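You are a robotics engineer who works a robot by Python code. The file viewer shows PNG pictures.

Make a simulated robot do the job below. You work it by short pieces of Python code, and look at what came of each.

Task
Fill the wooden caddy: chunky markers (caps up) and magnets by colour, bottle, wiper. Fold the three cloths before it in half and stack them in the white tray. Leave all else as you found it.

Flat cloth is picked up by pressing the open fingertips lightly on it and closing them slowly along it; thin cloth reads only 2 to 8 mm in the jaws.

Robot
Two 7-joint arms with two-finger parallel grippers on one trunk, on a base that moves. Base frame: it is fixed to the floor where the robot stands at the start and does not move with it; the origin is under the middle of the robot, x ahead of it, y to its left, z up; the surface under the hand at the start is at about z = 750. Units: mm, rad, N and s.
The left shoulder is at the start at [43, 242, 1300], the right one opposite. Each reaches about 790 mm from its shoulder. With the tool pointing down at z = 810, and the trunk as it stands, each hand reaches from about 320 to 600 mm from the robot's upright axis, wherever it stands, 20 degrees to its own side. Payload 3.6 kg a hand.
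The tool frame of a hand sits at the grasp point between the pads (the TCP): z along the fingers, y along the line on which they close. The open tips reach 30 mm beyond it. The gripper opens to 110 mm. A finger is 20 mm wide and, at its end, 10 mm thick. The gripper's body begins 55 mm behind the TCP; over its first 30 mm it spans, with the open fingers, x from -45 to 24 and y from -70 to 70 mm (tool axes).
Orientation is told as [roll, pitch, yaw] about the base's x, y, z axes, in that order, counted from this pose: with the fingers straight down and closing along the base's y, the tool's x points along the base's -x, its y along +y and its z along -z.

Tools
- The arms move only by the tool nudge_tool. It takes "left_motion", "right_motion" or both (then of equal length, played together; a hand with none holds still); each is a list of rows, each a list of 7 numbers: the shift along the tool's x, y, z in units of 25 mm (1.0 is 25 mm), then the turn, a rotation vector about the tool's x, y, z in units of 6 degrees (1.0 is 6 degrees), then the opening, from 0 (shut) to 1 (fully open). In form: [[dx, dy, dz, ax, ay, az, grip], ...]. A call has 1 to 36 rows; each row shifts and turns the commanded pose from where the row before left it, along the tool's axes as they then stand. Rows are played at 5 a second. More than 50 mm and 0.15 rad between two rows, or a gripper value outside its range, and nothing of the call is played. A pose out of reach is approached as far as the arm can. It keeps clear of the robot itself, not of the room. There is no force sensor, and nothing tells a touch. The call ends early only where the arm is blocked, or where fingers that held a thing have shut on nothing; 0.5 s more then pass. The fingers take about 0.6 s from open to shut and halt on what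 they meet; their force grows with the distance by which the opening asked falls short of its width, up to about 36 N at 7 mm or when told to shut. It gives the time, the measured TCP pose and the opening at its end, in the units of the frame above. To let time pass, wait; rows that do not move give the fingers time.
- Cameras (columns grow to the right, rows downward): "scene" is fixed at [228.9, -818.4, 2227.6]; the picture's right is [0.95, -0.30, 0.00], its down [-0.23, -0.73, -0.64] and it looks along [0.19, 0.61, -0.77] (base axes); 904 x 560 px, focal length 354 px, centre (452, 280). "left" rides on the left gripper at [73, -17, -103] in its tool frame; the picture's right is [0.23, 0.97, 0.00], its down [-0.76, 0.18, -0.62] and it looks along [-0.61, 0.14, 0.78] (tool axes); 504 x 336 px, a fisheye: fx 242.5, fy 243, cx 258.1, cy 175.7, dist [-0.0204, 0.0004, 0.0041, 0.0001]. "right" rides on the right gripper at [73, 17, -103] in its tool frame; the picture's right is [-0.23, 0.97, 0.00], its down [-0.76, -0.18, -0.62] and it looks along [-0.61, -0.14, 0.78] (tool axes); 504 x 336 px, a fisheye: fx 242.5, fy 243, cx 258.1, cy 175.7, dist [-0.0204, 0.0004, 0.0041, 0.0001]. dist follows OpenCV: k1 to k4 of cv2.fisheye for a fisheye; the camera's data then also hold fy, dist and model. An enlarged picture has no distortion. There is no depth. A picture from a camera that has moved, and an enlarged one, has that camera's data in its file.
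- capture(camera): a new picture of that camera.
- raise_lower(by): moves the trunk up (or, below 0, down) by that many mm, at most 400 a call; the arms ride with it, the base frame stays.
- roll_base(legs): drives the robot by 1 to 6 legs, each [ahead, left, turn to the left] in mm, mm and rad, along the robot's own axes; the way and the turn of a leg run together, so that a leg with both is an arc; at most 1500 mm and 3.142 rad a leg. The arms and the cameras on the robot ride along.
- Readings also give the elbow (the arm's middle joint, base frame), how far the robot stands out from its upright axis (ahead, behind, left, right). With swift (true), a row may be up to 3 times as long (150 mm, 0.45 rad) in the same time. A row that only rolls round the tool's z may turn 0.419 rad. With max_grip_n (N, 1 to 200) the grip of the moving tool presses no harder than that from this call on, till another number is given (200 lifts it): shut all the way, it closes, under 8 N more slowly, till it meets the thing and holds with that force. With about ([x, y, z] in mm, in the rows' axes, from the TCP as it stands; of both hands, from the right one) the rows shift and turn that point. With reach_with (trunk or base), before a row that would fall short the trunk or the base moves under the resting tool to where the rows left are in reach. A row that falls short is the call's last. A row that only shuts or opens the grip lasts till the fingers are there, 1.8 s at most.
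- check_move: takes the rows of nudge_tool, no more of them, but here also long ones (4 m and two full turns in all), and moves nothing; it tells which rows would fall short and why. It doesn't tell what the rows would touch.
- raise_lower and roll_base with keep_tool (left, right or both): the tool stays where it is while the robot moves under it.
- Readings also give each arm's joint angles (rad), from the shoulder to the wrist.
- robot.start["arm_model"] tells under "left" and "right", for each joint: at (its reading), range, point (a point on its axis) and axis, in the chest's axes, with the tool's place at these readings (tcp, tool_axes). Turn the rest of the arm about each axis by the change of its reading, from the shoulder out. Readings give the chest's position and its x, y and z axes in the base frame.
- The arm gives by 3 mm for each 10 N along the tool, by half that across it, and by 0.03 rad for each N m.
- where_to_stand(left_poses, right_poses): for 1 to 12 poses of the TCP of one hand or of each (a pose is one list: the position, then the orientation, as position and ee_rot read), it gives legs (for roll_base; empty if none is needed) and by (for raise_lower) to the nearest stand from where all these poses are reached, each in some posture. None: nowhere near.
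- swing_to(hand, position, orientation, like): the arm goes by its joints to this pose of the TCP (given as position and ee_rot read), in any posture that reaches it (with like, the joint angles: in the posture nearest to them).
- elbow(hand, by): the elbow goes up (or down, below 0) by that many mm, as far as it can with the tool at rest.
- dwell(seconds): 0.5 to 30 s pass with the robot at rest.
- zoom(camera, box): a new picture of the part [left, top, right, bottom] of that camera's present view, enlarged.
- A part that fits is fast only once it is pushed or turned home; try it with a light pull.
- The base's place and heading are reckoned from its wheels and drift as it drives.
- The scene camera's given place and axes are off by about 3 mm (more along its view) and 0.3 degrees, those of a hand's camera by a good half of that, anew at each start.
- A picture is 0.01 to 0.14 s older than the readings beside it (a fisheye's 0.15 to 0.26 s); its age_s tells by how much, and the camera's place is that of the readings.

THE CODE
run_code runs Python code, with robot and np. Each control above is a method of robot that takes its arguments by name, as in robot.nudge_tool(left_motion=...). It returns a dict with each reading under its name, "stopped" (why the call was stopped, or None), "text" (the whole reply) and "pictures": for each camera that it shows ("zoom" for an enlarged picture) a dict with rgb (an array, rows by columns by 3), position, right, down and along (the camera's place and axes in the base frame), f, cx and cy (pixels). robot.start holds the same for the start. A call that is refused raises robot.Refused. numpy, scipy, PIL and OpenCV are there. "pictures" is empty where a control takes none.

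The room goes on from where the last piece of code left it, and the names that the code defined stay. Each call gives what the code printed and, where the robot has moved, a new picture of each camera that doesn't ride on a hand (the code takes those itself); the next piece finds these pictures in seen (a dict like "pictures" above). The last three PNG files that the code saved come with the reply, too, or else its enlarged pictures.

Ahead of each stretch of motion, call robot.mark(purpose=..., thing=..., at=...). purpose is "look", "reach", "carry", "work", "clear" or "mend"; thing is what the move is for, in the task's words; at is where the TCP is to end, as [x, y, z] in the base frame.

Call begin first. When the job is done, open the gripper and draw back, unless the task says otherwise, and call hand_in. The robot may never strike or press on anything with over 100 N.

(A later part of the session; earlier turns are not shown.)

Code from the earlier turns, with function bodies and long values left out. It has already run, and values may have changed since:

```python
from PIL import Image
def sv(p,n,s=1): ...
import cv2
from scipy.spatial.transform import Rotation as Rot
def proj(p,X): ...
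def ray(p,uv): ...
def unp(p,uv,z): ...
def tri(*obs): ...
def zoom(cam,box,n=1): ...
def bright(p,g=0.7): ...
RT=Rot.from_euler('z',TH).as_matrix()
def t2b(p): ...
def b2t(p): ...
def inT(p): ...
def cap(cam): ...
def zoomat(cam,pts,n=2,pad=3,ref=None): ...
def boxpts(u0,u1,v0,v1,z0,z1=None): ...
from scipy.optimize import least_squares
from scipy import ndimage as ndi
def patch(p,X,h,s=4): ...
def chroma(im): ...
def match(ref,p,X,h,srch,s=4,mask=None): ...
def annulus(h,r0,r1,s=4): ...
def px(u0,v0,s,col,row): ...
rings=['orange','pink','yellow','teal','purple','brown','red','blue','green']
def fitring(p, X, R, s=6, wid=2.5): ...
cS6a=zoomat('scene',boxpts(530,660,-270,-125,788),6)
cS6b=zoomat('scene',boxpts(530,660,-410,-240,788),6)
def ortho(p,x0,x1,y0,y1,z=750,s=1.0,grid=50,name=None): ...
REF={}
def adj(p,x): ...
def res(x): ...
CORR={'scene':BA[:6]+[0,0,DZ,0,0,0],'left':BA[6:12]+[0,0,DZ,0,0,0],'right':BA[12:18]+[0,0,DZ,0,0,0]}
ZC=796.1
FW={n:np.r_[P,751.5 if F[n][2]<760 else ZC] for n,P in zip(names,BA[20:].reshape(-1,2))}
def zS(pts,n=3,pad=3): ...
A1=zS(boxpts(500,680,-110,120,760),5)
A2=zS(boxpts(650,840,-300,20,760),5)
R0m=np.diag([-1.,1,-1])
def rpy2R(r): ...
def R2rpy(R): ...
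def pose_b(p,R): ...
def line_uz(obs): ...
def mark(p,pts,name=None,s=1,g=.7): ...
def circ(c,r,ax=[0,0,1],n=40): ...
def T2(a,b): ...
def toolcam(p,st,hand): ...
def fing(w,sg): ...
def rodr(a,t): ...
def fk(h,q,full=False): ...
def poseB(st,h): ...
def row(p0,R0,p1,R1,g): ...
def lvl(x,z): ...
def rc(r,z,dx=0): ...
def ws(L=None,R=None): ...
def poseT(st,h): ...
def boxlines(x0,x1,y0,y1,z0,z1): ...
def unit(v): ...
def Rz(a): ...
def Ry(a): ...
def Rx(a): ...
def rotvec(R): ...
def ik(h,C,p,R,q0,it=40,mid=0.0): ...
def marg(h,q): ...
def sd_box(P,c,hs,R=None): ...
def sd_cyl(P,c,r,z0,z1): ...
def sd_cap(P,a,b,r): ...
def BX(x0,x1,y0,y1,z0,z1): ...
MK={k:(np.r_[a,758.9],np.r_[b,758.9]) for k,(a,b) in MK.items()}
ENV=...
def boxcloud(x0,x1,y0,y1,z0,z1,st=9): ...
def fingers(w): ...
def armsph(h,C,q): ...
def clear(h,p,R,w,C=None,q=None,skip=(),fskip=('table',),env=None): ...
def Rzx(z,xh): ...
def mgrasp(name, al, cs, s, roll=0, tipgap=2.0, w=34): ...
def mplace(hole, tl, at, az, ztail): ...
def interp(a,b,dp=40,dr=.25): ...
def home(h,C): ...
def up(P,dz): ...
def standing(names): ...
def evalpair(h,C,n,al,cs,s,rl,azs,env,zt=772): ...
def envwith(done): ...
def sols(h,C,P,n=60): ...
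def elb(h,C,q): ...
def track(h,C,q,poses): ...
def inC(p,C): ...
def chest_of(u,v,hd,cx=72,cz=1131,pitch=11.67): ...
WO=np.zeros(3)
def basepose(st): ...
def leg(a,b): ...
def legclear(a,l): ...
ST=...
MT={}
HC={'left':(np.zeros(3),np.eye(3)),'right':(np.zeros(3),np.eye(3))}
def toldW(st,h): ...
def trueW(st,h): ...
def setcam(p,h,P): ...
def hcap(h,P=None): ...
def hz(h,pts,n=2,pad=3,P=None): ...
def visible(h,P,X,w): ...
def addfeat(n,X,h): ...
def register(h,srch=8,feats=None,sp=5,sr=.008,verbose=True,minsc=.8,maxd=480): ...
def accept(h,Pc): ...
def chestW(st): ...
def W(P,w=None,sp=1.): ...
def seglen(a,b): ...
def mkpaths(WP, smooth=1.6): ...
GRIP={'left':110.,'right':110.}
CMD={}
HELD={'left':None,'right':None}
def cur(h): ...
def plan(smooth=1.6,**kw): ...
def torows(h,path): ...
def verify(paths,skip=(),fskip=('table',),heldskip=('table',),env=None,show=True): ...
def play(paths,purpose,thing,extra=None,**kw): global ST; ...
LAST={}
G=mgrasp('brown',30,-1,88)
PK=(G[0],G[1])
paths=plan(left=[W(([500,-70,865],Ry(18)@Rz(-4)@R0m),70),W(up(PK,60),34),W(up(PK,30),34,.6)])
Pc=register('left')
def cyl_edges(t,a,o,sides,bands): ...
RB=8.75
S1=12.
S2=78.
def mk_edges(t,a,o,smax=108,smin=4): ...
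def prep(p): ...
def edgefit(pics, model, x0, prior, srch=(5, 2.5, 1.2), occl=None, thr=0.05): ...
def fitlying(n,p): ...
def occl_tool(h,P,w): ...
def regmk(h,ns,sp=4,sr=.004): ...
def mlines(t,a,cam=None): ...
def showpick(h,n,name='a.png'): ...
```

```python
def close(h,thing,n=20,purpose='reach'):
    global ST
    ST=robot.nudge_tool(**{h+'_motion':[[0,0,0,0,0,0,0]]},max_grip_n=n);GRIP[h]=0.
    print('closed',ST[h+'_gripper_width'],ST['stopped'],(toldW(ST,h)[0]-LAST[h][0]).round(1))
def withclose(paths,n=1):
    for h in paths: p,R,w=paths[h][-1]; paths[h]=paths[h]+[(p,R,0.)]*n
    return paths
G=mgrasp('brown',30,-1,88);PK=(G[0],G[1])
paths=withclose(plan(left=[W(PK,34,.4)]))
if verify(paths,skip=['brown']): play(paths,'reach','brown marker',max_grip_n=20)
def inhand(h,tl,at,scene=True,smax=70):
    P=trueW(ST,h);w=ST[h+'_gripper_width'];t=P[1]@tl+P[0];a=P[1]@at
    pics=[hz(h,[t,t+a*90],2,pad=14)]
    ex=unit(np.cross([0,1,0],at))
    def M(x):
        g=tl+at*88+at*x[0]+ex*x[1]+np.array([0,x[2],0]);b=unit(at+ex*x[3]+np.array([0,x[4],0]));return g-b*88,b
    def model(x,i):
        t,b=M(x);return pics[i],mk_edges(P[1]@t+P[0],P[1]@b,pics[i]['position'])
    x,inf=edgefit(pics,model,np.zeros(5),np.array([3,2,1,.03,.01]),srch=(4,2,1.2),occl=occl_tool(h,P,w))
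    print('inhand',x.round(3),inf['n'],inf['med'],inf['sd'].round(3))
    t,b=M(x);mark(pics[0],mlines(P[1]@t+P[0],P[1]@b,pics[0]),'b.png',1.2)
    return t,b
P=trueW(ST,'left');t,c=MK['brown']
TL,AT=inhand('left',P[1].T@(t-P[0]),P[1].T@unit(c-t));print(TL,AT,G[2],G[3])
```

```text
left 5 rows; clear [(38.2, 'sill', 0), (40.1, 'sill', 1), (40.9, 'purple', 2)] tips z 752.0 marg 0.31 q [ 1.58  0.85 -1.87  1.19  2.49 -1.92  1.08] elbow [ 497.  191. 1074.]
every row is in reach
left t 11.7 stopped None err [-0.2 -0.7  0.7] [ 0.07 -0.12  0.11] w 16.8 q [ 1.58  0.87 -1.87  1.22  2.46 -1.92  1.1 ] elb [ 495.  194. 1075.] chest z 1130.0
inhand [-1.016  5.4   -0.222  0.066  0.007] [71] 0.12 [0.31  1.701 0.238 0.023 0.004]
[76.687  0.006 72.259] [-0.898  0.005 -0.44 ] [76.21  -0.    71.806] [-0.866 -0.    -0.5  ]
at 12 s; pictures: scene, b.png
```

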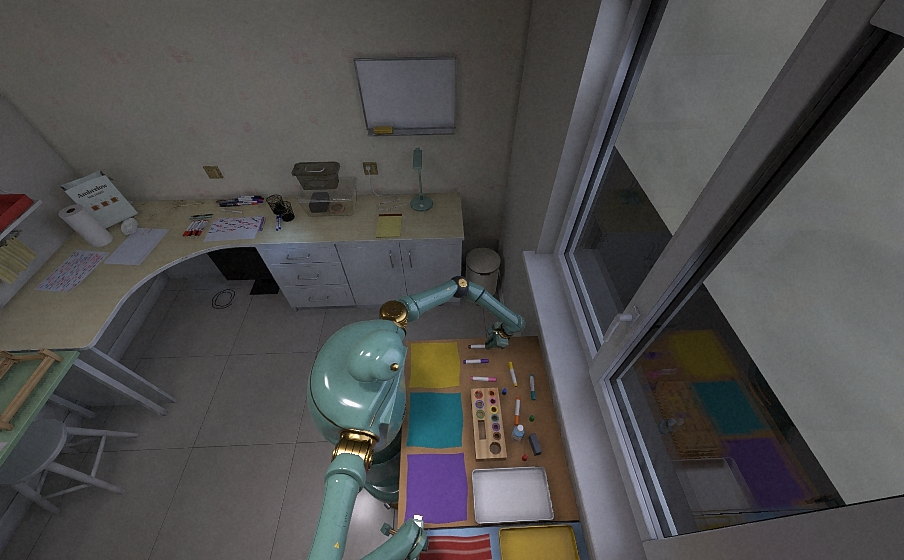

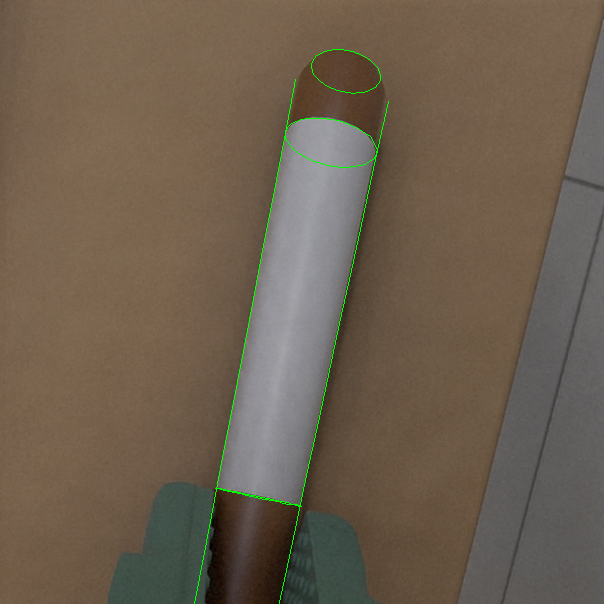

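```python
def holdmk(h,n,tl,at):
    HELD[h]=dict(w=17.5,pts=tl+at*np.linspace(7,107,14)[:,None],r=9,tl=tl,at=at,n=n); ENV.pop(n,None)
def blend(A,B,f,p=None):
    return (A[0]+(B[0]-A[0])*f if p is None else np.array(p,float),Rot.from_rotvec(f*rotvec(B[1]@A[1].T)).as_matrix()@A[1])
TL,AT=G[2],G[3];holdmk('left','brown',TL,AT)
AZ=-30;PL=mplace(FW['brown'],TL,AT,AZ,806);c=cur('left')
paths=plan(left=[W(blend(c,PL,.06,c[0]+[-5,-5,45]),0,.8),W(blend(c,PL,.55,(c[0]*.55+PL[0]*.45)*[1,1,0]+[-15,0,915])),W(up(PL,22)),W(PL,0,.5)])
if verify(paths): play(paths,'carry','brown marker')
def both(h,tl,at,name='a.png'):
    P=trueW(ST,h);w=ST[h+'_gripper_width'];t=P[1]@tl+P[0];a=P[1]@at
    pics=[hz(h,[t-a*25,t+a*90],2,pad=14),zS([t-a*10,t+a*114],3,pad=12)]
    ex=unit(np.cross([0,1,0],at))
    def M(x):
        g=tl+at*88+at*x[0]+ex*x[1]+np.array([0,x[2],0]);b=unit(at+ex*x[3]+np.array([0,x[4],0]));return g-b*88,b
    def model(x,i):
        t,b=M(x);return pics[i],mk_edges(P[1]@t+P[0],P[1]@b,pics[i]['position'])
    x,inf=edgefit(pics,model,np.zeros(5),np.array([2,1.5,1,.03,.01]),srch=(3,2,1.2),occl=occl_tool(h,P,w))
    t,b=M(x);tw=P[1]@t+P[0];bw=P[1]@b
    print('both',x.round(3),inf['n'],inf['med'],'tail',tw.round(1),'axis',bw.round(3))
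    ims=[mark(p,mlines(tw,bw,p)+[circ(FW[HELD[h]['n']],12)],None,s) for p,s in zip(pics,(1.4,705/560))]
    Image.fromarray(np.hstack([ims[0][:705],ims[1][:705,220:920]])).save(name)
    return t,b
Pc=register('left')
if Pc: accept('left',Pc)
tl2,at2=both('left',TL,AT);print(FW['brown'])
```

```text
left 16 rows; clear [(7.9, 'held:caddy', 15), (14.8, 'held:caddy', 14), (19.8, 'held:caddy', 9)] tips z 763.4 marg 0.23 q [ 1.57  0.33 -1.81  2.1   0.69 -1.69  2.17] elbow [ 547.   38. 1057.]
every row is in reach
left t 15.4 stopped None err [-0.7  0.3  1.2] [-0.04  0.13 -0.33] w 16.8 q [ 1.54  0.35 -1.79  2.12  0.69 -1.69  2.13] elb [ 544.   43. 1052.] chest z 1131.0
left reg [('pink', 0.99, 0.4), ('yellow', 0.98, 0.1), ('teal', 0.97, 0.5), ('purple', 0.98, 0.5)] 
  true-told [ 0.4 -2.   1.4] [-0.22  0.13  0.3 ] sd [1.4 1.1 0.8] [0.43 0.46 0.5 ] true [ 594.3 -312.4  908.9]
both [ 0.191  0.575 -1.012  0.011 -0.016] [71, 55] 0.18 tail [ 614.5 -323.2  807.1] axis [ 0.004 -0.028  1.   ]
[ 618.603 -325.342  796.1  ]
at 15 s; pictures: scene, a.png
```

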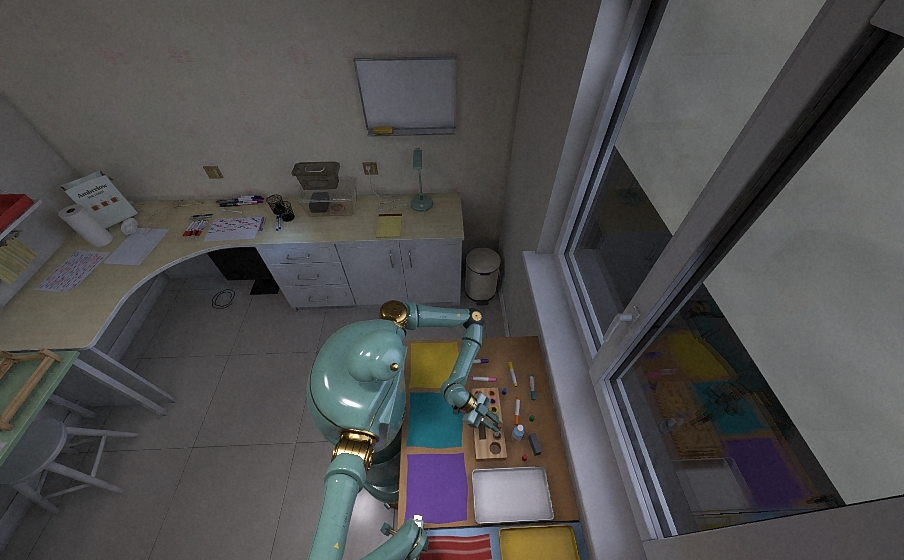

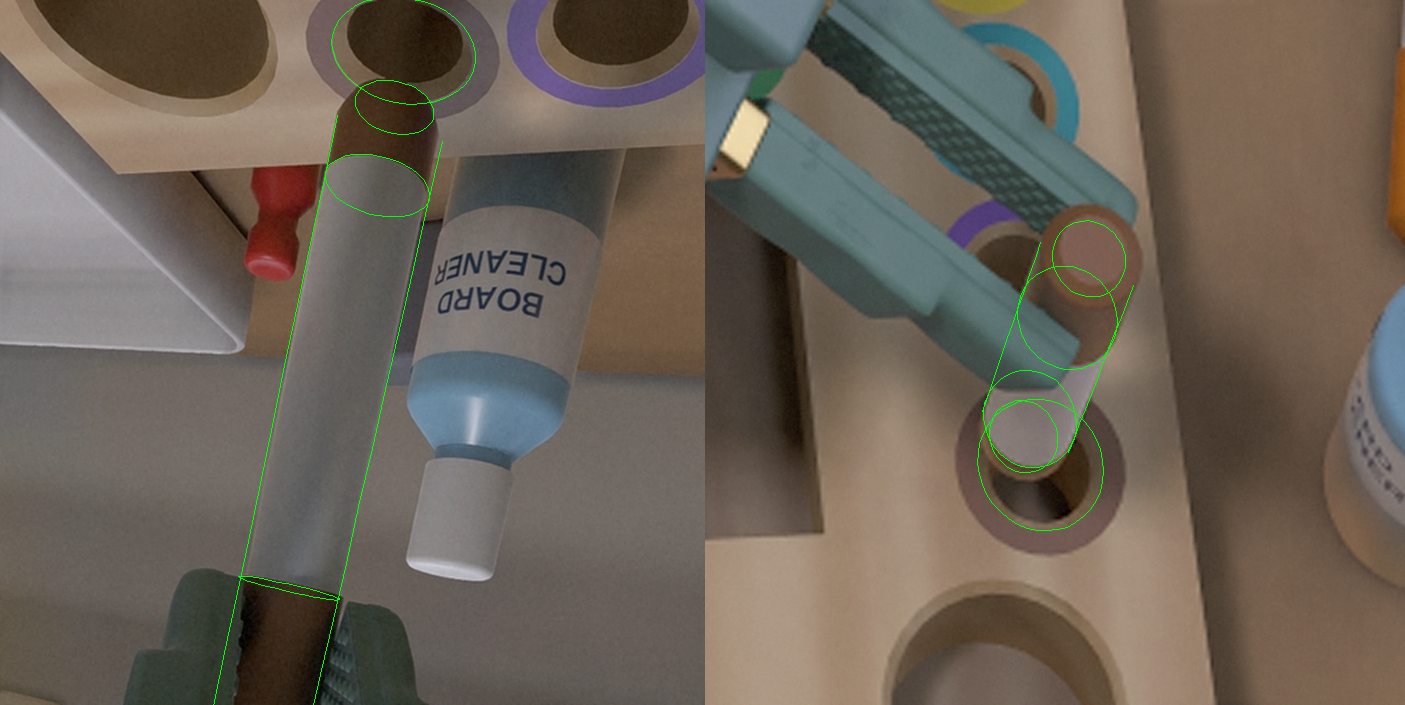

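```python
RR={n:(16.15 if n in rings[:6] else 17.55) for n in rings}
def ring_edges(n,m=36):
    a=np.linspace(0,2*np.pi,m,endpoint=False);return [(FW[n]+RR[n]*np.array([np.cos(t),np.sin(t),0]),np.array([-np.sin(t),np.cos(t),0])) for t in a]
def occl_env(X,cam,names):
    d=unit(cam['position']-X);S=X+np.arange(2,160,2.5)[:,None]*d
    return any(ENV[k](S).min()<2 for k in names)
def both(h,name='a.png',tight=1.):
    tl,at=HELD[h]['tl'],HELD[h]['at'];n0=HELD[h]['n']
    P=trueW(ST,h);w=ST[h+'_gripper_width'];t=P[1]@tl+P[0];a=P[1]@at
    pics=[hz(h,[t-a*25,t+a*90],2,pad=14),zS([t-a*10,t+a*114],3,pad=12)]
    rs=[n for n in rings if any(visible(h,P,FW[n]+[x,y,0],w) for x,y in((12,0),(0,12),(0,-12)))]
    for n in rs: pics.append(hz(h,boxpts(FW[n][0]-20,FW[n][0]+20,FW[n][1]-20,FW[n][1]+20,ZC),1,pad=3))
    ex=unit(np.cross([0,1,0],at))
    def PP(x): return (P[0]+x[5:8],Rot.from_rotvec(x[8:11]).as_matrix()@P[1])
    def M(x):
        g=tl+at*88+at*x[0]+ex*x[1]+np.array([0,x[2],0]);b=unit(at+ex*x[3]+np.array([0,x[4],0]));return g-b*88,b
    RE={n:ring_edges(n) for n in rs}
    def model(x,i):
        Q=PP(x);cam=pics[1] if i==1 else setcam(pics[i],h,Q)
        if i>=2: return cam,RE[rs[i-2]]
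        t,b=M(x);tw=Q[1]@t+Q[0];bw=Q[1]@b;E=mk_edges(tw,bw,cam['position'])
        if i==1: E+=[(p_,np.cross(bw,p_-tw)/8.8) for p_ in circ(tw+bw*110,8.9,bw,25)[:-1] if (p_-tw-bw*110)@unit(cam['position']-tw)<-.8]*2
        return cam,E
    ot=occl_tool(h,P,w);st=[k for k in ENV if k.startswith('s') and k!='sill']
    def oc(i,X,cam):
        if ot(i,X,cam) or occl_env(X,cam,st): return True
        if i>=2:
            S=X+np.arange(2,160,2.5)[:,None]*unit(cam['position']-X);return sd_cap(S,t+a*7,t+a*107,9).min()<3
        return False
    x,inf=edgefit(pics,model,np.zeros(11),np.array([2,1.5,.4,.03*tight,.004,3,3,3,.006,.006,.006]),srch=(3.5,2.5,1.5,1.2),occl=oc)
    t,b=M(x);Q=PP(x);tw=Q[1]@t+Q[0];bw=Q[1]@b;accept(h,Q)
    print('both',x[:5].round(3),'pose',x[5:8].round(1),np.degrees(x[8:]).round(2),inf['n'],inf['med'],'\n tail-hole',(tw-FW[n0]).round(1),'axis',bw.round(3),'HC',HC[h][0].round(1),np.degrees(rotvec(HC[h][1])).round(2))
    pics[0]=setcam(pics[0],h,Q)
    ims=[mark(p,mlines(tw,bw,p)+[circ(FW[n0],12)],None,s) for p,s in zip(pics[:2],(1.2,605/560))]
    Image.fromarray(np.hstack([ims[0][:604],ims[1][:604,190:790]])).save(name)
    return t,b
tl2,at2=both('left')
```

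```text
Traceback (most recent call last):
  File "code39", line 38, in <module>
    tl2,at2=both('left')
            ~~~~^^^^^^^^
  File "code39", line 31, in both
    x,inf=edgefit(pics,model,np.zeros(11),np.array([2,1.5,.4,.03*tight,.004,3,3,3,.006,.006,.006]),srch=(3.5,2.5,1.5,1.2),occl=oc)
          ~~~~~~~^^^^^^^^^^^^^^^^^^^^^^^^^^^^^^^^^^^^^^^^^^^^^^^^^^^^^^^^^^^^^^^^^^^^^^^^^^^^^^^^^^^^^^^^^^^^^^^^^^^^^^^^^^^^^^^^^
  File "code36", line 44, in edgefit
    f=least_squares(rs,x,loss='cauchy',x_scale=prior,max_nfev=30);x=f.x
  File "code36", line 41, in rs
    cam,E=model(x,i);uv=proj(cam,np.array([E[j][0] for j,*_ in m]))
                                           ~^^^
IndexError: list index out of range
at 15 s; pictures: 719_zoom.png, 720_zoom.png, 721_zoom.png
```

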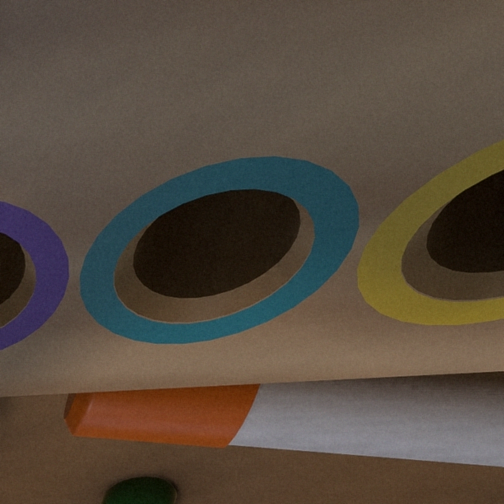

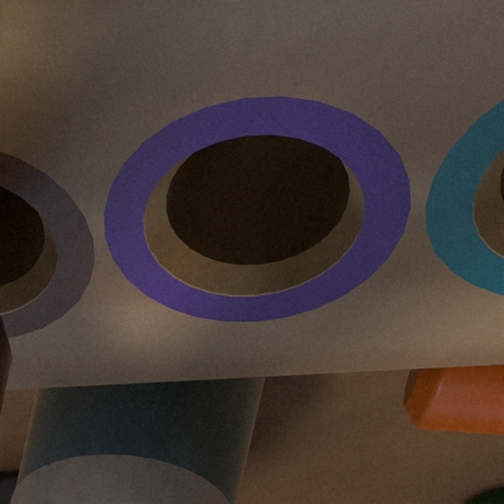

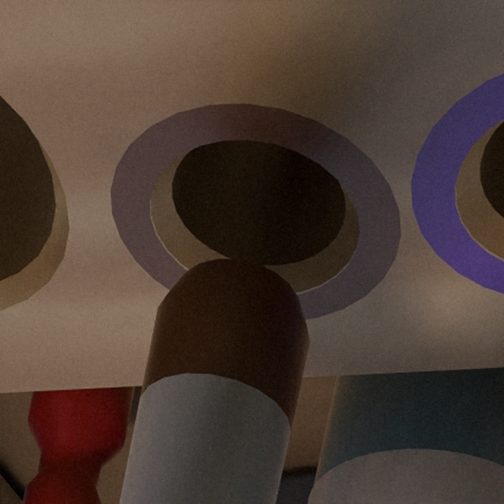

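```python
for n in rings:
    X,R,e=fitring(adj(cS6a if FW[n][1]>-245 else cS6b,CORR['scene']),FW[n],RR[n],wid=1.2); print(n,(X-FW[n]).round(2),round(R,2),end='; ')
    FW[n]=X; REF[n]=patch(adj(cS6a if FW[n][1]>-245 else cS6b,CORR['scene']),X,19)
def far_arc(c,a,r,o):
    v=o-c;v=-unit(v-a*(v@a));n=np.cross(a,v)
    return [(c+r*(np.cos(an)*v+np.sin(an)*n),-np.sin(an)*v+np.cos(an)*n) for an in np.radians(np.linspace(-80,80,20))]
def both(h,name='a.png',tight=1.):
    tl,at=HELD[h]['tl'],HELD[h]['at'];n0=HELD[h]['n']
    P=trueW(ST,h);w=ST[h+'_gripper_width'];t=P[1]@tl+P[0];a=P[1]@at
    pics=[hz(h,[t-a*25,t+a*90],2,pad=14),zS([t-a*10,t+a*114],3,pad=12)]
    rs=[n for n in rings if 's'+n not in ENV and any(visible(h,P,FW[n]+[x,y,0],w) for x,y in((12,0),(0,12),(0,-12)))]
    for n in rs: pics.append(hz(h,boxpts(FW[n][0]-20,FW[n][0]+20,FW[n][1]-20,FW[n][1]+20,ZC),1,pad=3))
    ex=unit(np.cross([0,1,0],at))
    def PP(x): return (P[0]+x[5:8],Rot.from_rotvec(x[8:11]).as_matrix()@P[1])
    def M(x):
        g=tl+at*88+at*x[0]+ex*x[1]+np.array([0,x[2],0]);b=unit(at+ex*x[3]+np.array([0,x[4],0]));return g-b*88,b
    RE={n:ring_edges(n) for n in rs}
    def model(x,i):
        Q=PP(x);cam=pics[1] if i==1 else setcam(pics[i],h,Q)
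        if i>=2: return cam,RE[rs[i-2]]
        t,b=M(x);tw=Q[1]@t+Q[0];bw=Q[1]@b;E=mk_edges(tw,bw,cam['position'])
        if i==1: E+=far_arc(tw+bw*111,bw,8.9,cam['position'])
        return cam,E
    ot=occl_tool(h,P,w);st=[k for k in ENV if k.startswith('s') and k!='sill']
    def oc(i,X,cam):
        if ot(i,X,cam) or occl_env(X,cam,st): return True
        if i>=2:
            S=X+np.arange(2,160,2.5)[:,None]*unit(cam['position']-X);return sd_cap(S,t+a*7,t+a*107,9).min()<3
        return False
    x,inf=edgefit(pics,model,np.zeros(11),np.array([2,1.5,.4,.03*tight,.004,3,3,3,.006,.006,.006]),srch=(3.5,2.5,1.5,1.2),occl=oc)
    t,b=M(x);Q=PP(x);tw=Q[1]@t+Q[0];bw=Q[1]@b;accept(h,Q)
    print('both',x[:5].round(3),'pose',x[5:8].round(1),np.degrees(x[8:]).round(2),inf['n'],inf['med'],'\n tail-hole',(tw-FW[n0]).round(1),'axis',bw.round(3),'HC',HC[h][0].round(1),np.degrees(rotvec(HC[h][1])).round(2))
    pics[0]=setcam(pics[0],h,Q)
    ims=[mark(p,mlines(tw,bw,p)+[circ(FW[n0],12)],None,s) for p,s in zip(pics[:2],(1.2,605/560))]
    Image.fromarray(np.hstack([ims[0][:604],ims[1][:604,190:790]])).save(name)
    return t,b
tl2,at2=both('left')
```

```text
orange [-0.    0.01  0.  ] 16.1; pink [0.09 0.05 0.  ] 16.2; yellow [0.09 0.05 0.  ] 16.12; teal [0.03 0.1  0.  ] 15.97; purple [-0.01 -0.1   0.  ] 16.13; brown [-0.05 -0.17  0.  ] 16.13; red [0.03 0.05 0.  ] 17.54; blue [0.01 0.14 0.  ] 17.61; green [-0.04 -0.07  0.  ] 17.53; both [ 0.09   0.982 -0.146  0.013 -0.003] pose [-0.   0.7  0.1] [-0.23  0.09 -0.39] [71, 75, 36, 36, 36, 36, 28] 0.09 
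 tail-hole [-4.2  2.1 11. ] axis [ 0.014 -0.014  1.   ] HC [ 0.3 -1.3  1.5] [-0.45  0.21 -0.09]
at 15 s; pictures: a.png
```

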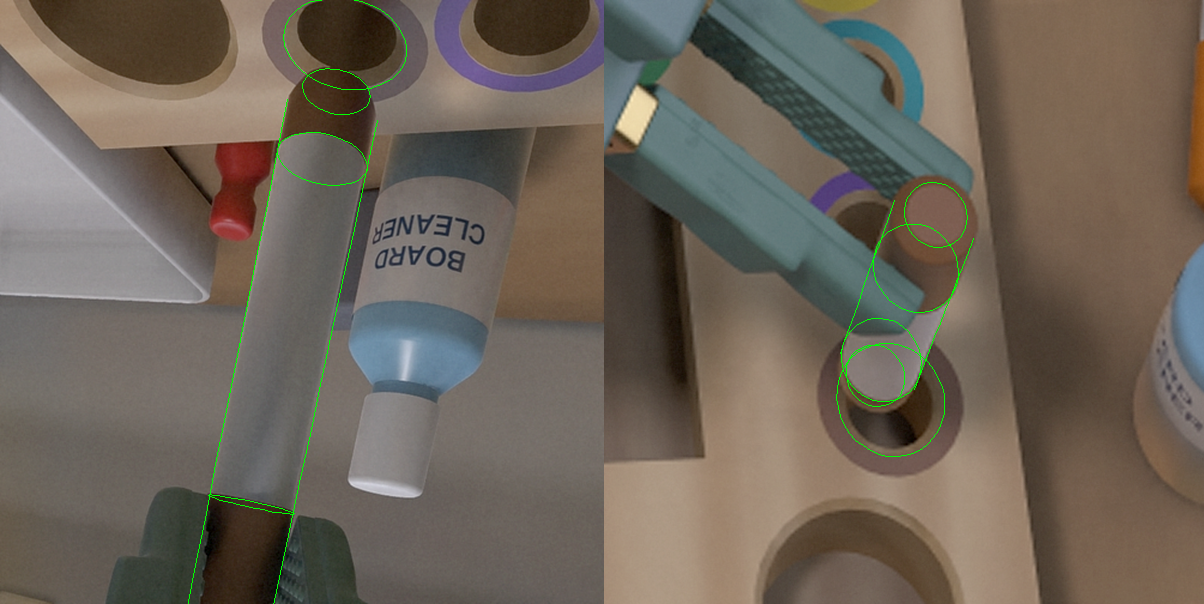

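```python
def insert(h,tl,at,az,zt=764):
    n=HELD[h]['n'];HELD[h].update(tl=tl,at=at,pts=tl+at*np.linspace(7,107,14)[:,None])
    P1=mplace(FW[n],tl,at,az,801);P2=mplace(FW[n],tl,at,az,zt)
    paths=plan(smooth=1.,**{h:[W(P1,0,.12),W(up(P1,-7),0,.15),W(P2,0,.25)]})
    if verify(paths,heldskip=('table','caddy')): play(paths,'carry',n+' marker')
    P=trueW(ST,h);t=P[1]@tl+P[0];a=P[1]@at;print('tail',(t-FW[n]).round(1),a.round(3))
    pics=[hz(h,[t+a*10,t+a*90],2,pad=14),zS([t,t+a*114,FW[n]+[-40,0,0]],3,pad=12)]
    ims=[mark(p,mlines(t,a,p)+[circ(FW[k],RR[k]) for k in rings],None,s) for p,s in zip(pics,(1.2,605/560))]
    Image.fromarray(np.hstack([ims[0][:604],ims[1][:604,190:790]])).save('a.png')
insert('left',tl2,at2,AZ)
```

```text
left 7 rows; clear [(46.0, 'caddy', 6), (51.0, 'caddy', 5), (52.2, 'held:bottle', 2)] tips z 842.1 marg 0.4 q [ 1.47  0.33 -1.86  2.03  0.54 -1.63  2.18] elbow [ 538.   38. 1027.]
every row is in reach
left t 17.1 stopped None err [ 0.7  0.4 -0.9] [ 0.05 -0.14  0.07] w 16.8 q [ 1.47  0.33 -1.86  2.03  0.53 -1.64  2.18] elb [ 537.   38. 1027.] chest z 1130.8
tail [  0.9   0.5 -33. ] [-0.002 -0.001  1.   ]
at 17 s; pictures: scene, a.png
```

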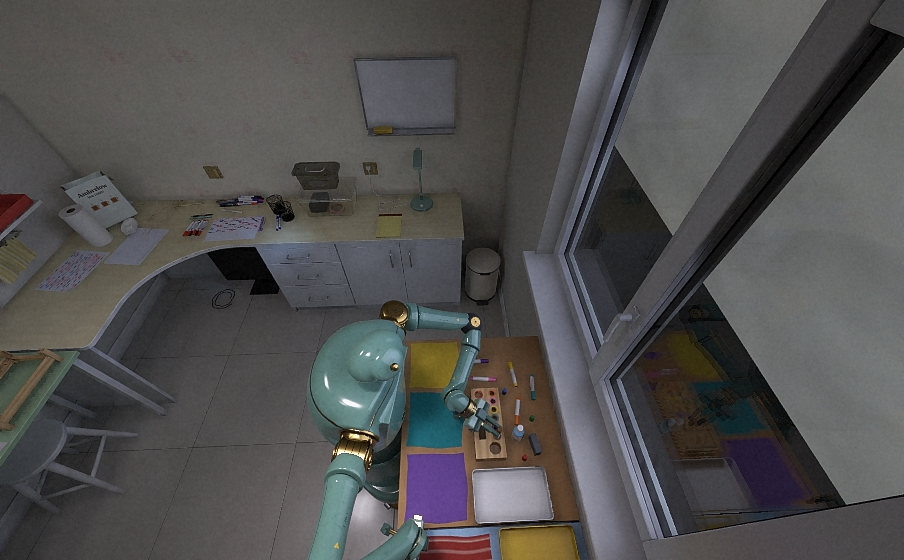

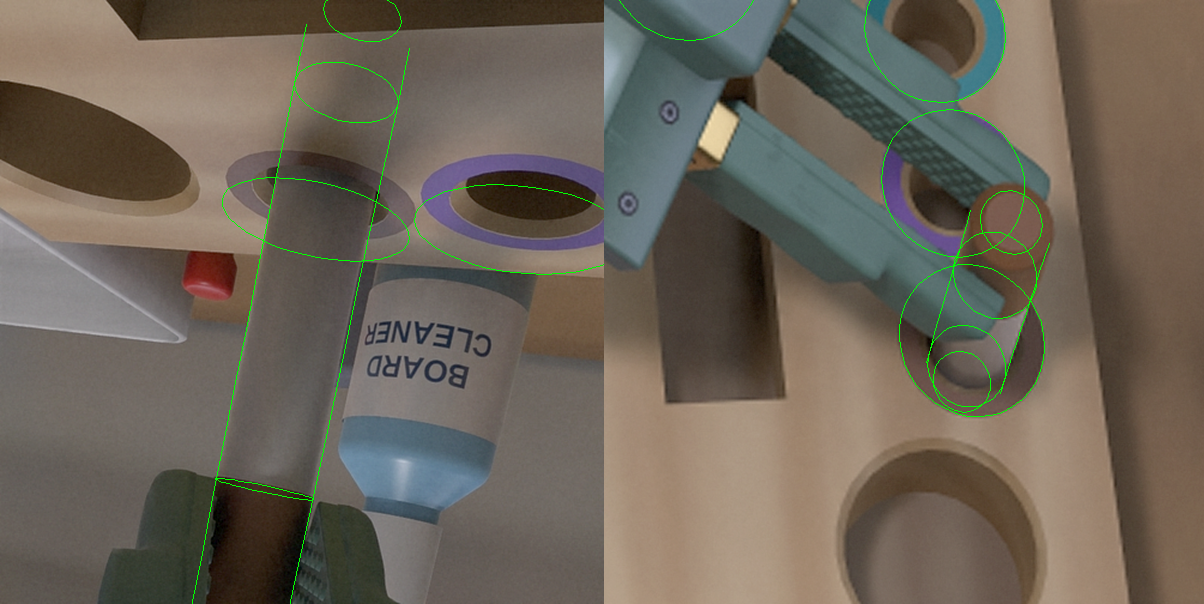

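```python
r=robot.capture(camera='left');print(r['text'],{k:v for k,v in r.items() if k not in('pictures','text')},r['pictures']['left']['age_s'],r['pictures']['left']['position'])
def showins(h,name='a.png'):
    n=HELD[h]['n'];tl=HELD[h]['tl'];at=HELD[h]['at']
    P=trueW(ST,h);t=P[1]@tl+P[0];a=P[1]@at;print('tail',(t-FW[n]).round(1),a.round(3))
    pics=[hz(h,[t+a*10,t+a*90],2,pad=14),zS([t,t+a*114,FW[n]+[-40,0,0]],3,pad=12)]
    ims=[mark(p,mlines(t,a,p)+[circ(FW[k],RR[k]) for k in rings],None,s) for p,s in zip(pics,(1.2,605/560))]
    Image.fromarray(np.hstack([ims[0][:604],ims[1][:604,190:790]])).save(name)
showins('left')
```

```text
taken {'stopped': None, 'taken': ''} 0.189 [ 395.4 -378.7  850.3]
tail [  0.9   0.5 -33. ] [-0.002 -0.001  1.   ]
at 17 s; pictures: a.png
```

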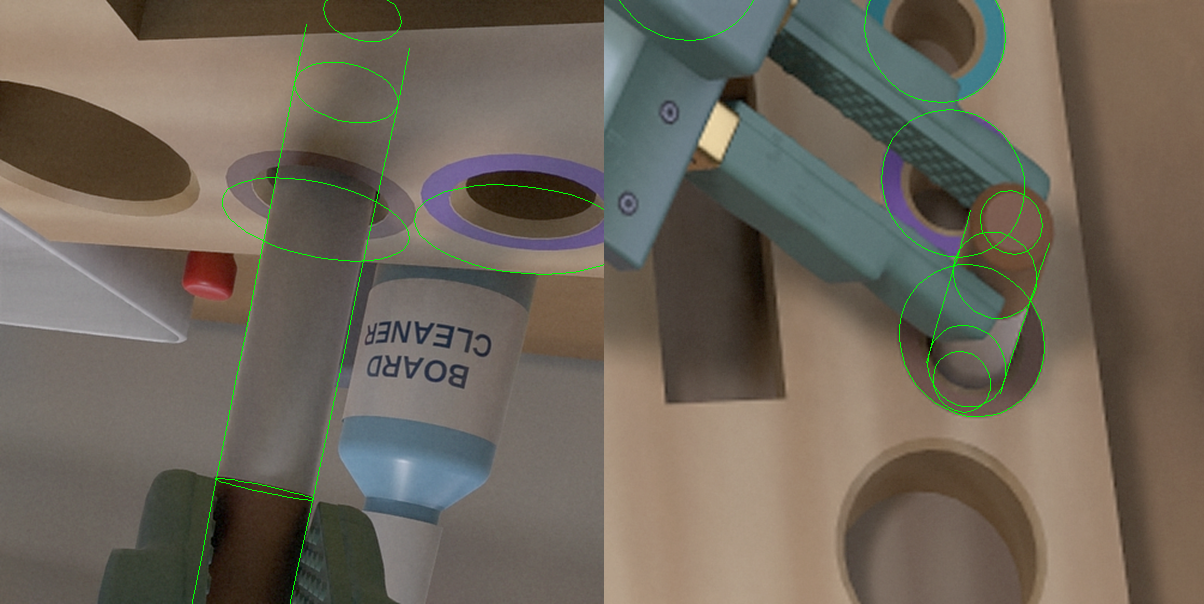

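```python
def rest(paths,n=2):
    for h in paths: paths[h]=paths[h]+[paths[h][-1]]*n
    return paths
def release(h,w,thing,back=26,d=None,n=1):
    # open in place, then draw back
    c=cur(h);d=-c[1][:,2] if d is None else unit(d)
    return [(c[0],c[1],float(w))]*n,(c[0]+d*back,c[1])
def joined(h,pre,wps,smooth=1.6):
    p=mkpaths({h:[W(pre[-1][:2],pre[-1][2])]+wps},smooth);p[h]=pre+p[h];return p
def letgo(h):
    n=HELD[h]['n'];HELD[h]=None;ENV.update(standing([n]));return n
def split(paths,k):
    return {h:p[:k] for h,p in paths.items()},{h:p[k:] for h,p in paths.items()}
n0=letgo('left');pre,B=release('left',24,'brown marker')
G=mgrasp('purple',30,-1,88);PK=(G[0],G[1])
paths=rest(joined('left',pre,[W(B,24,.5),W(blend(B,PK,.5,[585,-130,895]),34),W(up(PK,60)),W(up(PK,30),34,.6)]))
if verify(paths,skip=['sbrown']):
    a,b=split(paths,3)
    play(a,'clear','brown marker');play(b,'reach','purple marker')
    accept('left',regmk('left',['purple','pink','yellow']));showpick('left','purple')
    sv(bright(zS(boxpts(560,660,-400,-200,796,870))),'b.png')
```

```text
left 20 rows; clear [(19.6, 'purple', 17), (19.6, 'purple', 18), (19.6, 'purple', 19)] tips z 782.0 marg 0.24 q [ 1.65  0.83 -1.87  1.45  2.51 -1.88  1.34] elbow [ 504.  183. 1090.]
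every row is in reach
left t 18.4 stopped None err [-0.  -0.5  0.2] [-0.36 -0.23  0.01] w 23.7 q [ 1.45  0.37 -1.83  2.13  0.59 -1.73  2.19] elb [ 535.   51. 1025.] chest z 1130.8
left t 22.0 stopped None err [-1.4  0.6  1.6] [0.5  0.13 0.21] w 32.7 q [ 1.64  0.84 -1.84  1.46  2.5  -1.91  1.38] elb [ 502.  186. 1087.] chest z 1130.6
left regmk ['purple', 'pink'] [92, 88] 0.16 true-told [ 2.8 -2.3  1.8] [-1.16  0.52  0.68] sd [0.3 0.4 0.5]
at 22 s; pictures: scene, a.png, b.png
```

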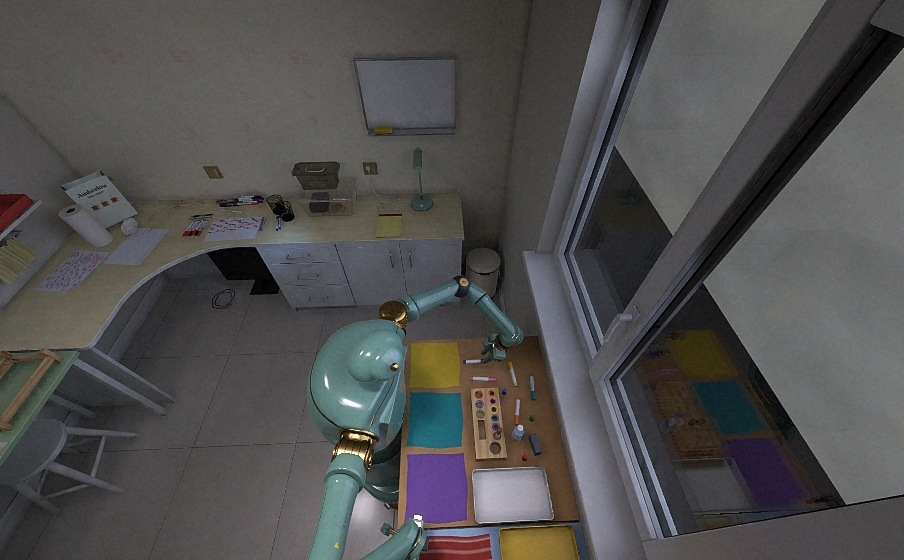

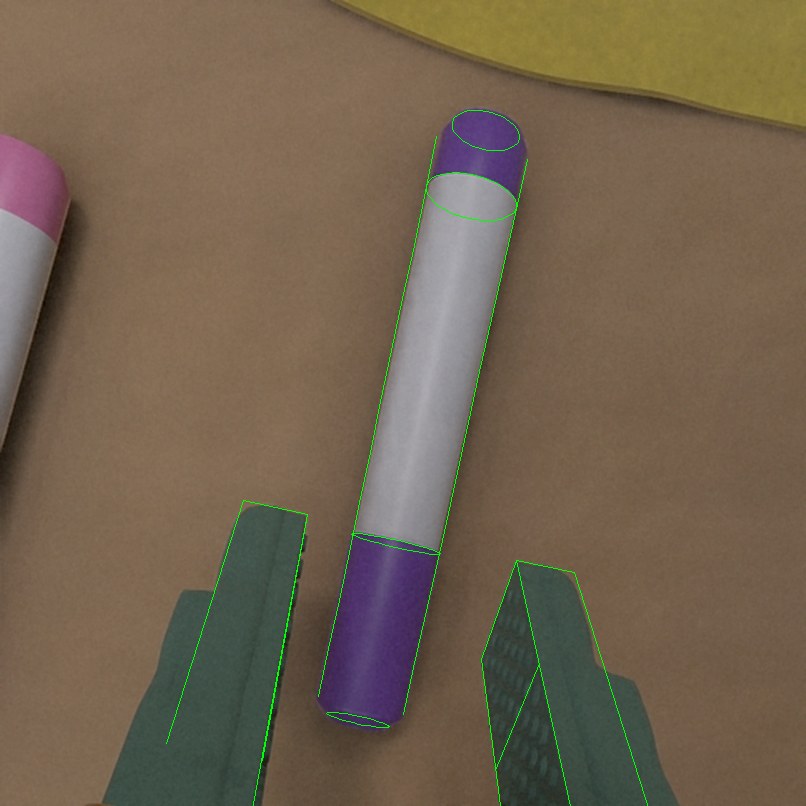

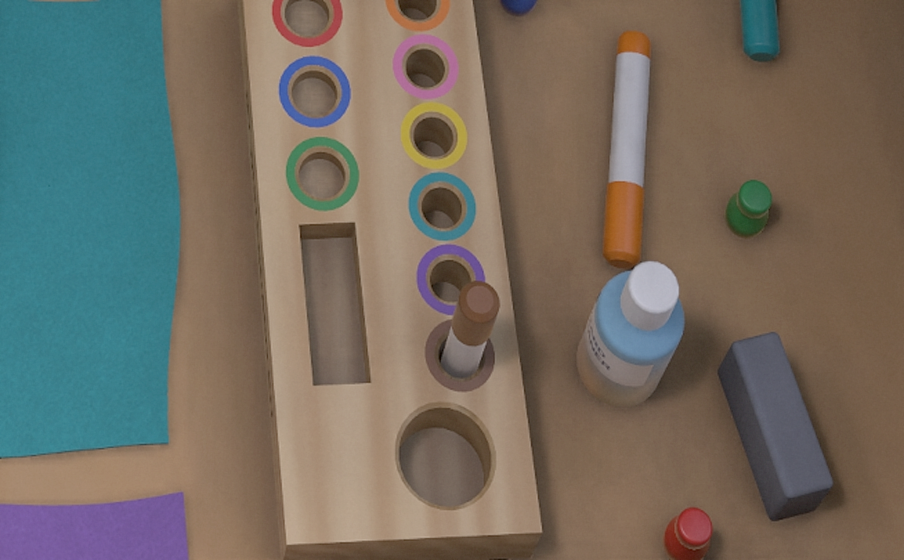

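```python
HCplace=(np.array([.3,-1.3,0.]),Rot.from_rotvec(np.radians([-.45,.2,-.1])).as_matrix())
def grab(h,n,G,w=34):
    global HCpick
    HCpick=HC[h]
    paths=withclose(plan(**{h:[W((G[0],G[1]),w,.4)]}))
    if not verify(paths,skip=[n]): return False
    play(paths,'reach',n+' marker',max_grip_n=20)
    if not 14.5<ST[h+'_gripper_width']<19: print('BAD GRASP');return False
    P=trueW(ST,h);t,c=MK[n];tl=P[1].T@(t-P[0]);at=P[1].T@unit(c-t);tl[1]=0;at[1]=0;holdmk(h,n,tl,unit(at));return True
def carry(h,az,vias=None,go=True):
    n=HELD[h]['n'];HC[h]=HCplace
    PL=mplace(FW[n],HELD[h]['tl'],HELD[h]['at'],az,806);c=cur(h)
    v=vias(c,PL) if vias else [W(blend(c,PL,.06,c[0]+[-5,-5,45]),0,.8),W(blend(c,PL,.55,(c[0]*.55+PL[0]*.45)*[1,1,0]+[-15,0,915]))]
    paths=rest(plan(**{h:v+[W(up(PL,20),0),W(PL,0,.5)]}))
    if verify(paths) and go: play(paths,'carry',n+' marker');return True
if grab('left','purple',mgrasp('purple',30,-1,88)):
    AZ=-40
    if carry('left',AZ): tl2,at2=both('left')
```

```text
left 5 rows; clear [(49.0, 'pink', 3), (49.3, 'pink', 2), (51.1, 'pink', 1)] tips z 752.0 marg 0.35 q [ 1.56  0.8  -1.82  1.39  2.44 -1.85  1.3 ] elbow [ 504.  177. 1069.]
every row is in reach
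left t 24.5 stopped None err [ 0.4 -0.4 -0.5] [-0.22  0.09  0.18] w 16.8 q [ 1.56  0.81 -1.83  1.41  2.42 -1.85  1.31] elb [ 503.  179. 1069.] chest z 1130.6
left 18 rows; clear [(7.9, 'held:caddy', 15), (7.9, 'held:caddy', 16), (7.9, 'held:caddy', 17)] tips z 760.6 marg 0.21 q [ 1.42  0.58 -1.66  2.21  0.54 -1.38  1.78] elbow [ 523.  113. 1029.]
every row is in reach
left t 28.1 stopped None err [-1.3 -0.3  0.2] [ 0.33 -0.04 -0.25] w 16.8 q [ 1.43  0.58 -1.67  2.22  0.55 -1.4   1.77] elb [ 522.  114. 1031.] chest z 1131.2
both [ 0.118  0.034 -0.124  0.017 -0.002] pose [ 0.2 -0.   2.1] [-0.01 -0.03 -0.05] [71, 77, 36, 36, 36, 28] 0.07 
 tail-hole [-2.2  1.1 12.3] axis [ 0.011 -0.018  1.   ] HC [ 0.5 -1.3  2.1] [-0.46  0.17 -0.15]
at 28 s; pictures: scene, a.png
```

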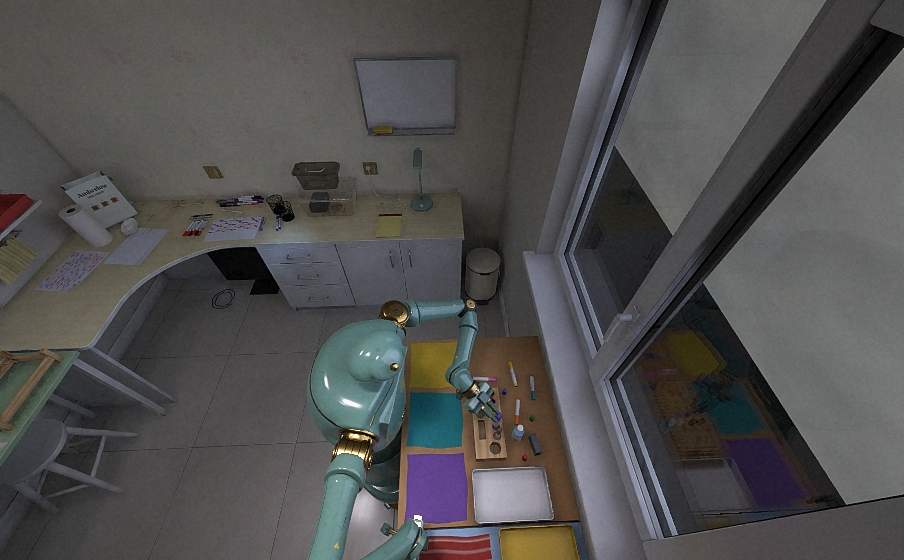

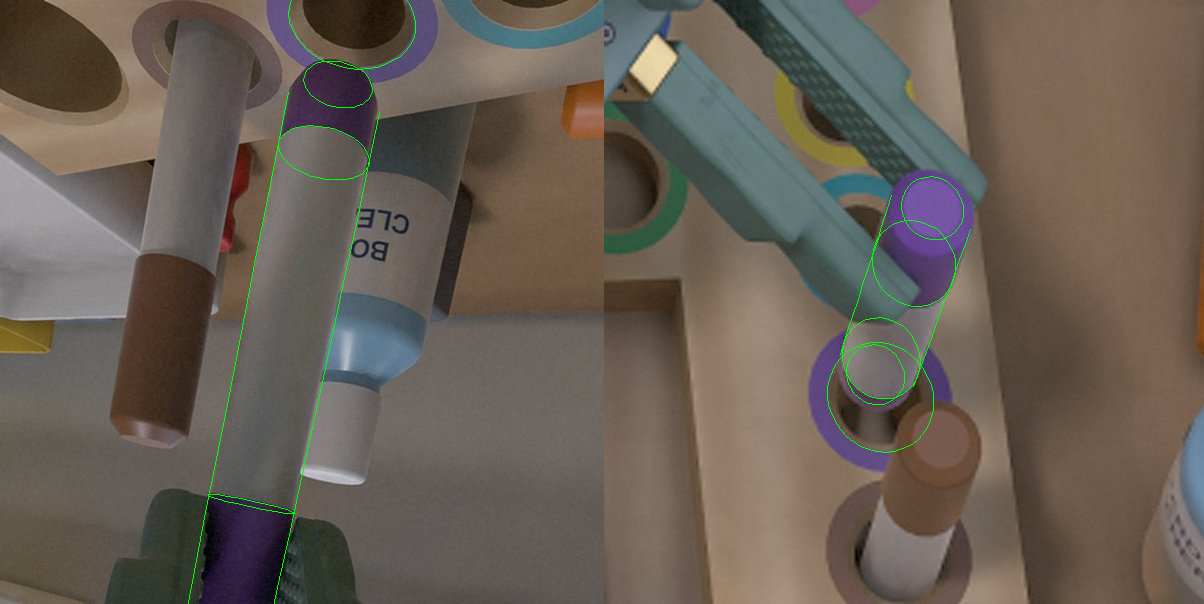

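```python
def fitstand(n,h=None):
    t0=np.r_[FW[n][:2],757.]
    pics=[zS([t0+[0,0,40],t0+[0,0,114]],3,pad=12)]+([hz(h,[t0+[0,0,40],t0+[0,0,114]],2,pad=14)] if h else [])
    def M(x): a=unit([x[3],x[4],1]);return t0+[x[0],x[1],x[2]+20]-a*20,a
    def model(x,i):
        t,a=M(x);o=pics[i]['position'];return pics[i],cyl_edges(t,a,o,[(45,74,RB),(81,108,9)],[(S2,RB)])+(far_arc(t+a*111,a,8.9,o) if i==0 else [])
    x,inf=edgefit(pics,model,np.zeros(5),np.array([.5,.5,4,.05,.05]),srch=(5,3,2,1.2));t,a=M(x)
    print(n,'tail',(t-FW[n]).round(1),'top',(t+a*114-FW[n]).round(1),inf['n'],inf['med']);return t,a
t,a=fitstand('brown','left');ENV['sbrown']=lambda P,t=t,a=a:sd_cap(P,t+a*7,t+a*107,9)
HCplace=HC['left']
def insert(h,tl,at,az,zt=762):
    n=HELD[h]['n'];HELD[h].update(tl=tl,at=at,pts=tl+at*np.linspace(7,107,14)[:,None])
    P1=mplace(FW[n],tl,at,az,801);P2=mplace(FW[n],tl,at,az,zt)
    paths=plan(smooth=1.,**{h:[W(P1,0,.12),W(up(P1,-7),0,.15),W(up(P2,4),0,.25),W(P2,0,.1)]})
    if verify(paths,heldskip=('table','caddy')): play(paths,'carry',n+' marker')
    showins(h)
insert('left',tl2,at2,AZ)
n0=letgo('left');pre,B=release('left',23,'')
G=mgrasp('teal',20,-1,85,10,w=30);PK=(G[0],G[1]);print(PK)
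paths=rest(joined('left',pre,[W(B,23,.5),W(blend(B,PK,.12,[590,-225,925]),30),W(blend(B,PK,.8,[720,-160,900])),W((PK[0]+[-14,0,65],PK[1])),W((PK[0]+[-5,0,30],PK[1]),30,.6)]))
verify(paths,skip=['spurple'])
```

```text
brown tail [  1.1  -0.1 -35.4] top [ 1.4  0.6 78.6] [72, 52] 0.11
left 7 rows; clear [(7.5, 'sbrown', 4), (7.5, 'sbrown', 5), (7.5, 'sbrown', 6)] tips z 840.4 marg 0.31 q [ 1.33  0.57 -1.72  2.13  0.35 -1.3   1.8 ] elbow [ 512.  113. 1004.]
every row is in reach
left t 30.1 stopped None err [-0.9  0.3 -0.1] [-0.07 -0.01 -0.24] w 16.8 q [ 1.34  0.57 -1.73  2.13  0.35 -1.31  1.81] elb [ 513.  114. 1004.] chest z 1130.3
tail [ -1.    0.1 -34.1] [-0.     0.001  1.   ]
(array([ 791.575, -158.661,  787.472]), array([[ 0.056,  0.977,  0.204],
       [ 0.94 , -0.121,  0.319],
       [ 0.337,  0.174, -0.925]]))
left 20 rows; clear [(7.6, 'sbrown', 0), (13.5, 'sbrown', 1), (13.7, 'sill', 17)] tips z 782.0 marg 0.2 q [ 1.7   0.1  -2.    0.81  1.92 -1.59 -0.22] elbow [ 549.  -33. 1090.]
every row is in reach
at 30 s; pictures: scene, a.png
```

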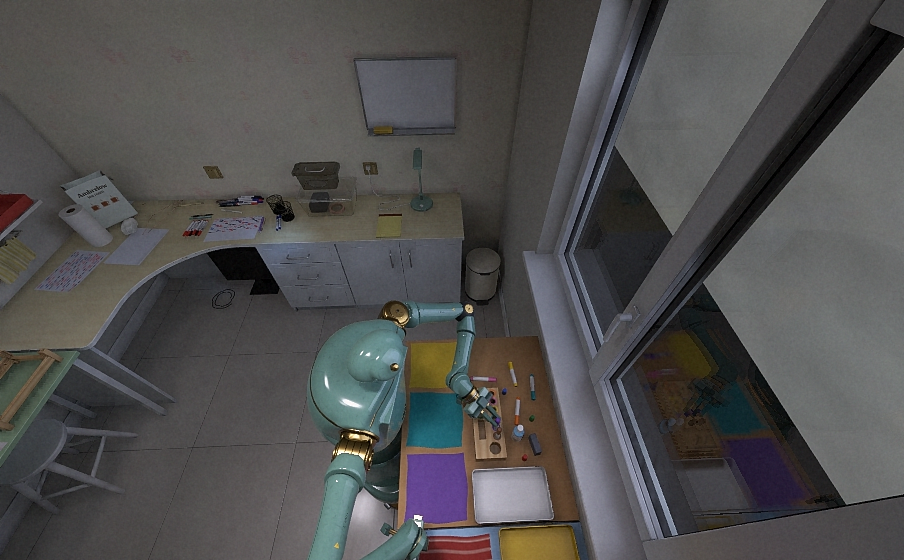

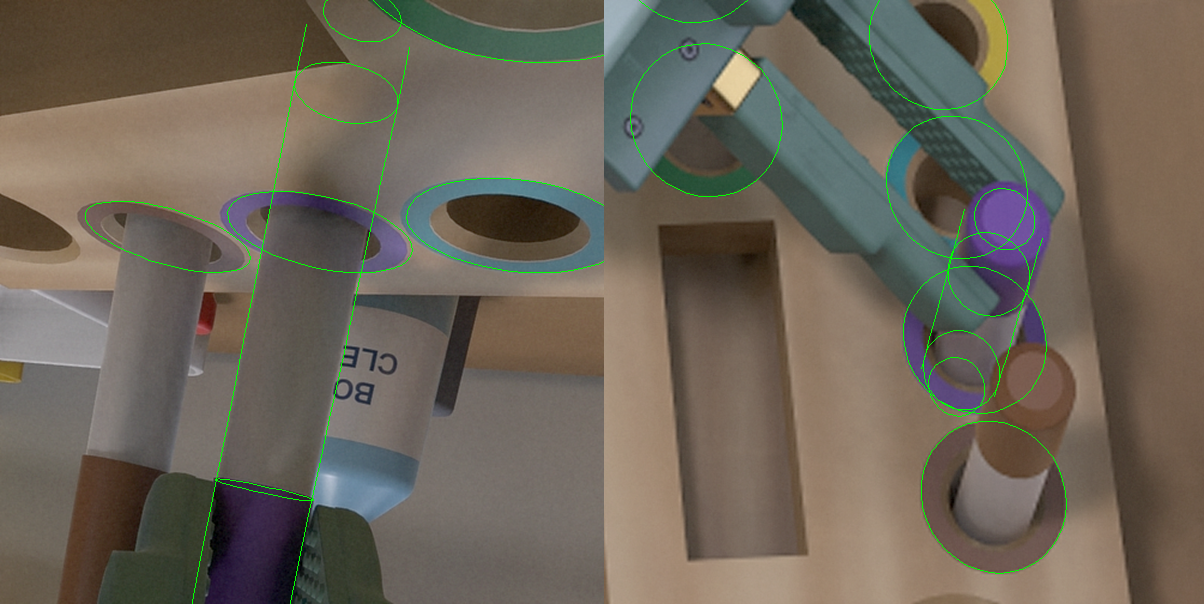

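```python
def standing(names): return {'s'+n:(lambda P,n=n:sd_cyl(P,FW[n],9.5,760,875)) for n in names}
ENV.update(standing(['purple']))
G=mgrasp('teal',20,-1,85,10,tipgap=1.2,w=29);PK=(G[0],G[1])
paths=rest(joined('left',pre,[W(B,23,.5),W(blend(B,PK,.12,[590,-225,930]),29),W(blend(B,PK,.8,[715,-155,895])),W((PK[0]+[-28,0,55],PK[1])),W((PK[0]+[-11,0,27],PK[1]),29,.5)]))
if verify(paths,skip=['spurple']):
    a,b=split(paths,3)
    play(a,'clear','purple marker');play(b,'reach','teal marker')
    accept('left',regmk('left',['teal','orange','yellow','pink']));showpick('left','teal')
    P=trueW(ST,'left');G_=[g@P[1].T+P[0] for g in boxlines(-24,24,-53,53,-118,-55)]+[np.array([[829,-100,951],[829,-300,951]])]
    mark(zS(np.vstack(G_),2,pad=20),G_,'b.png')
```

```text
left 20 rows; clear [(7.6, 'sbrown', 0), (13.5, 'sbrown', 1), (17.3, 'teal', 17)] tips z 778.2 marg 0.2 q [ 1.7   0.12 -2.    0.86  1.9  -1.59 -0.19] elbow [ 550.  -28. 1090.]
every row is in reach
left t 31.6 stopped None err [-0.2 -0.7  0.1] [-0.24 -0.35  0.19] w 22.8 q [ 1.35  0.63 -1.72  2.24  0.41 -1.37  1.79] elb [ 510.  130. 1013.] chest z 1130.3
left t 35.0 stopped None err [ 0.3  0.9 -0.8] [ 0.1   0.38 -0.1 ] w 28.8 q [ 1.67  0.13 -1.95  0.86  1.86 -1.63 -0.18] elb [ 549.  -25. 1084.] chest z 1130.8
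left regmk ['teal', 'orange', 'yellow', 'pink'] [92, 26, 51, 54] 0.18 true-told [-1.  -4.1  2.9] [-0.36 -0.86  0.41] sd [0.1 0.2 0.3]
at 35 s; pictures: scene, a.png, b.png
```

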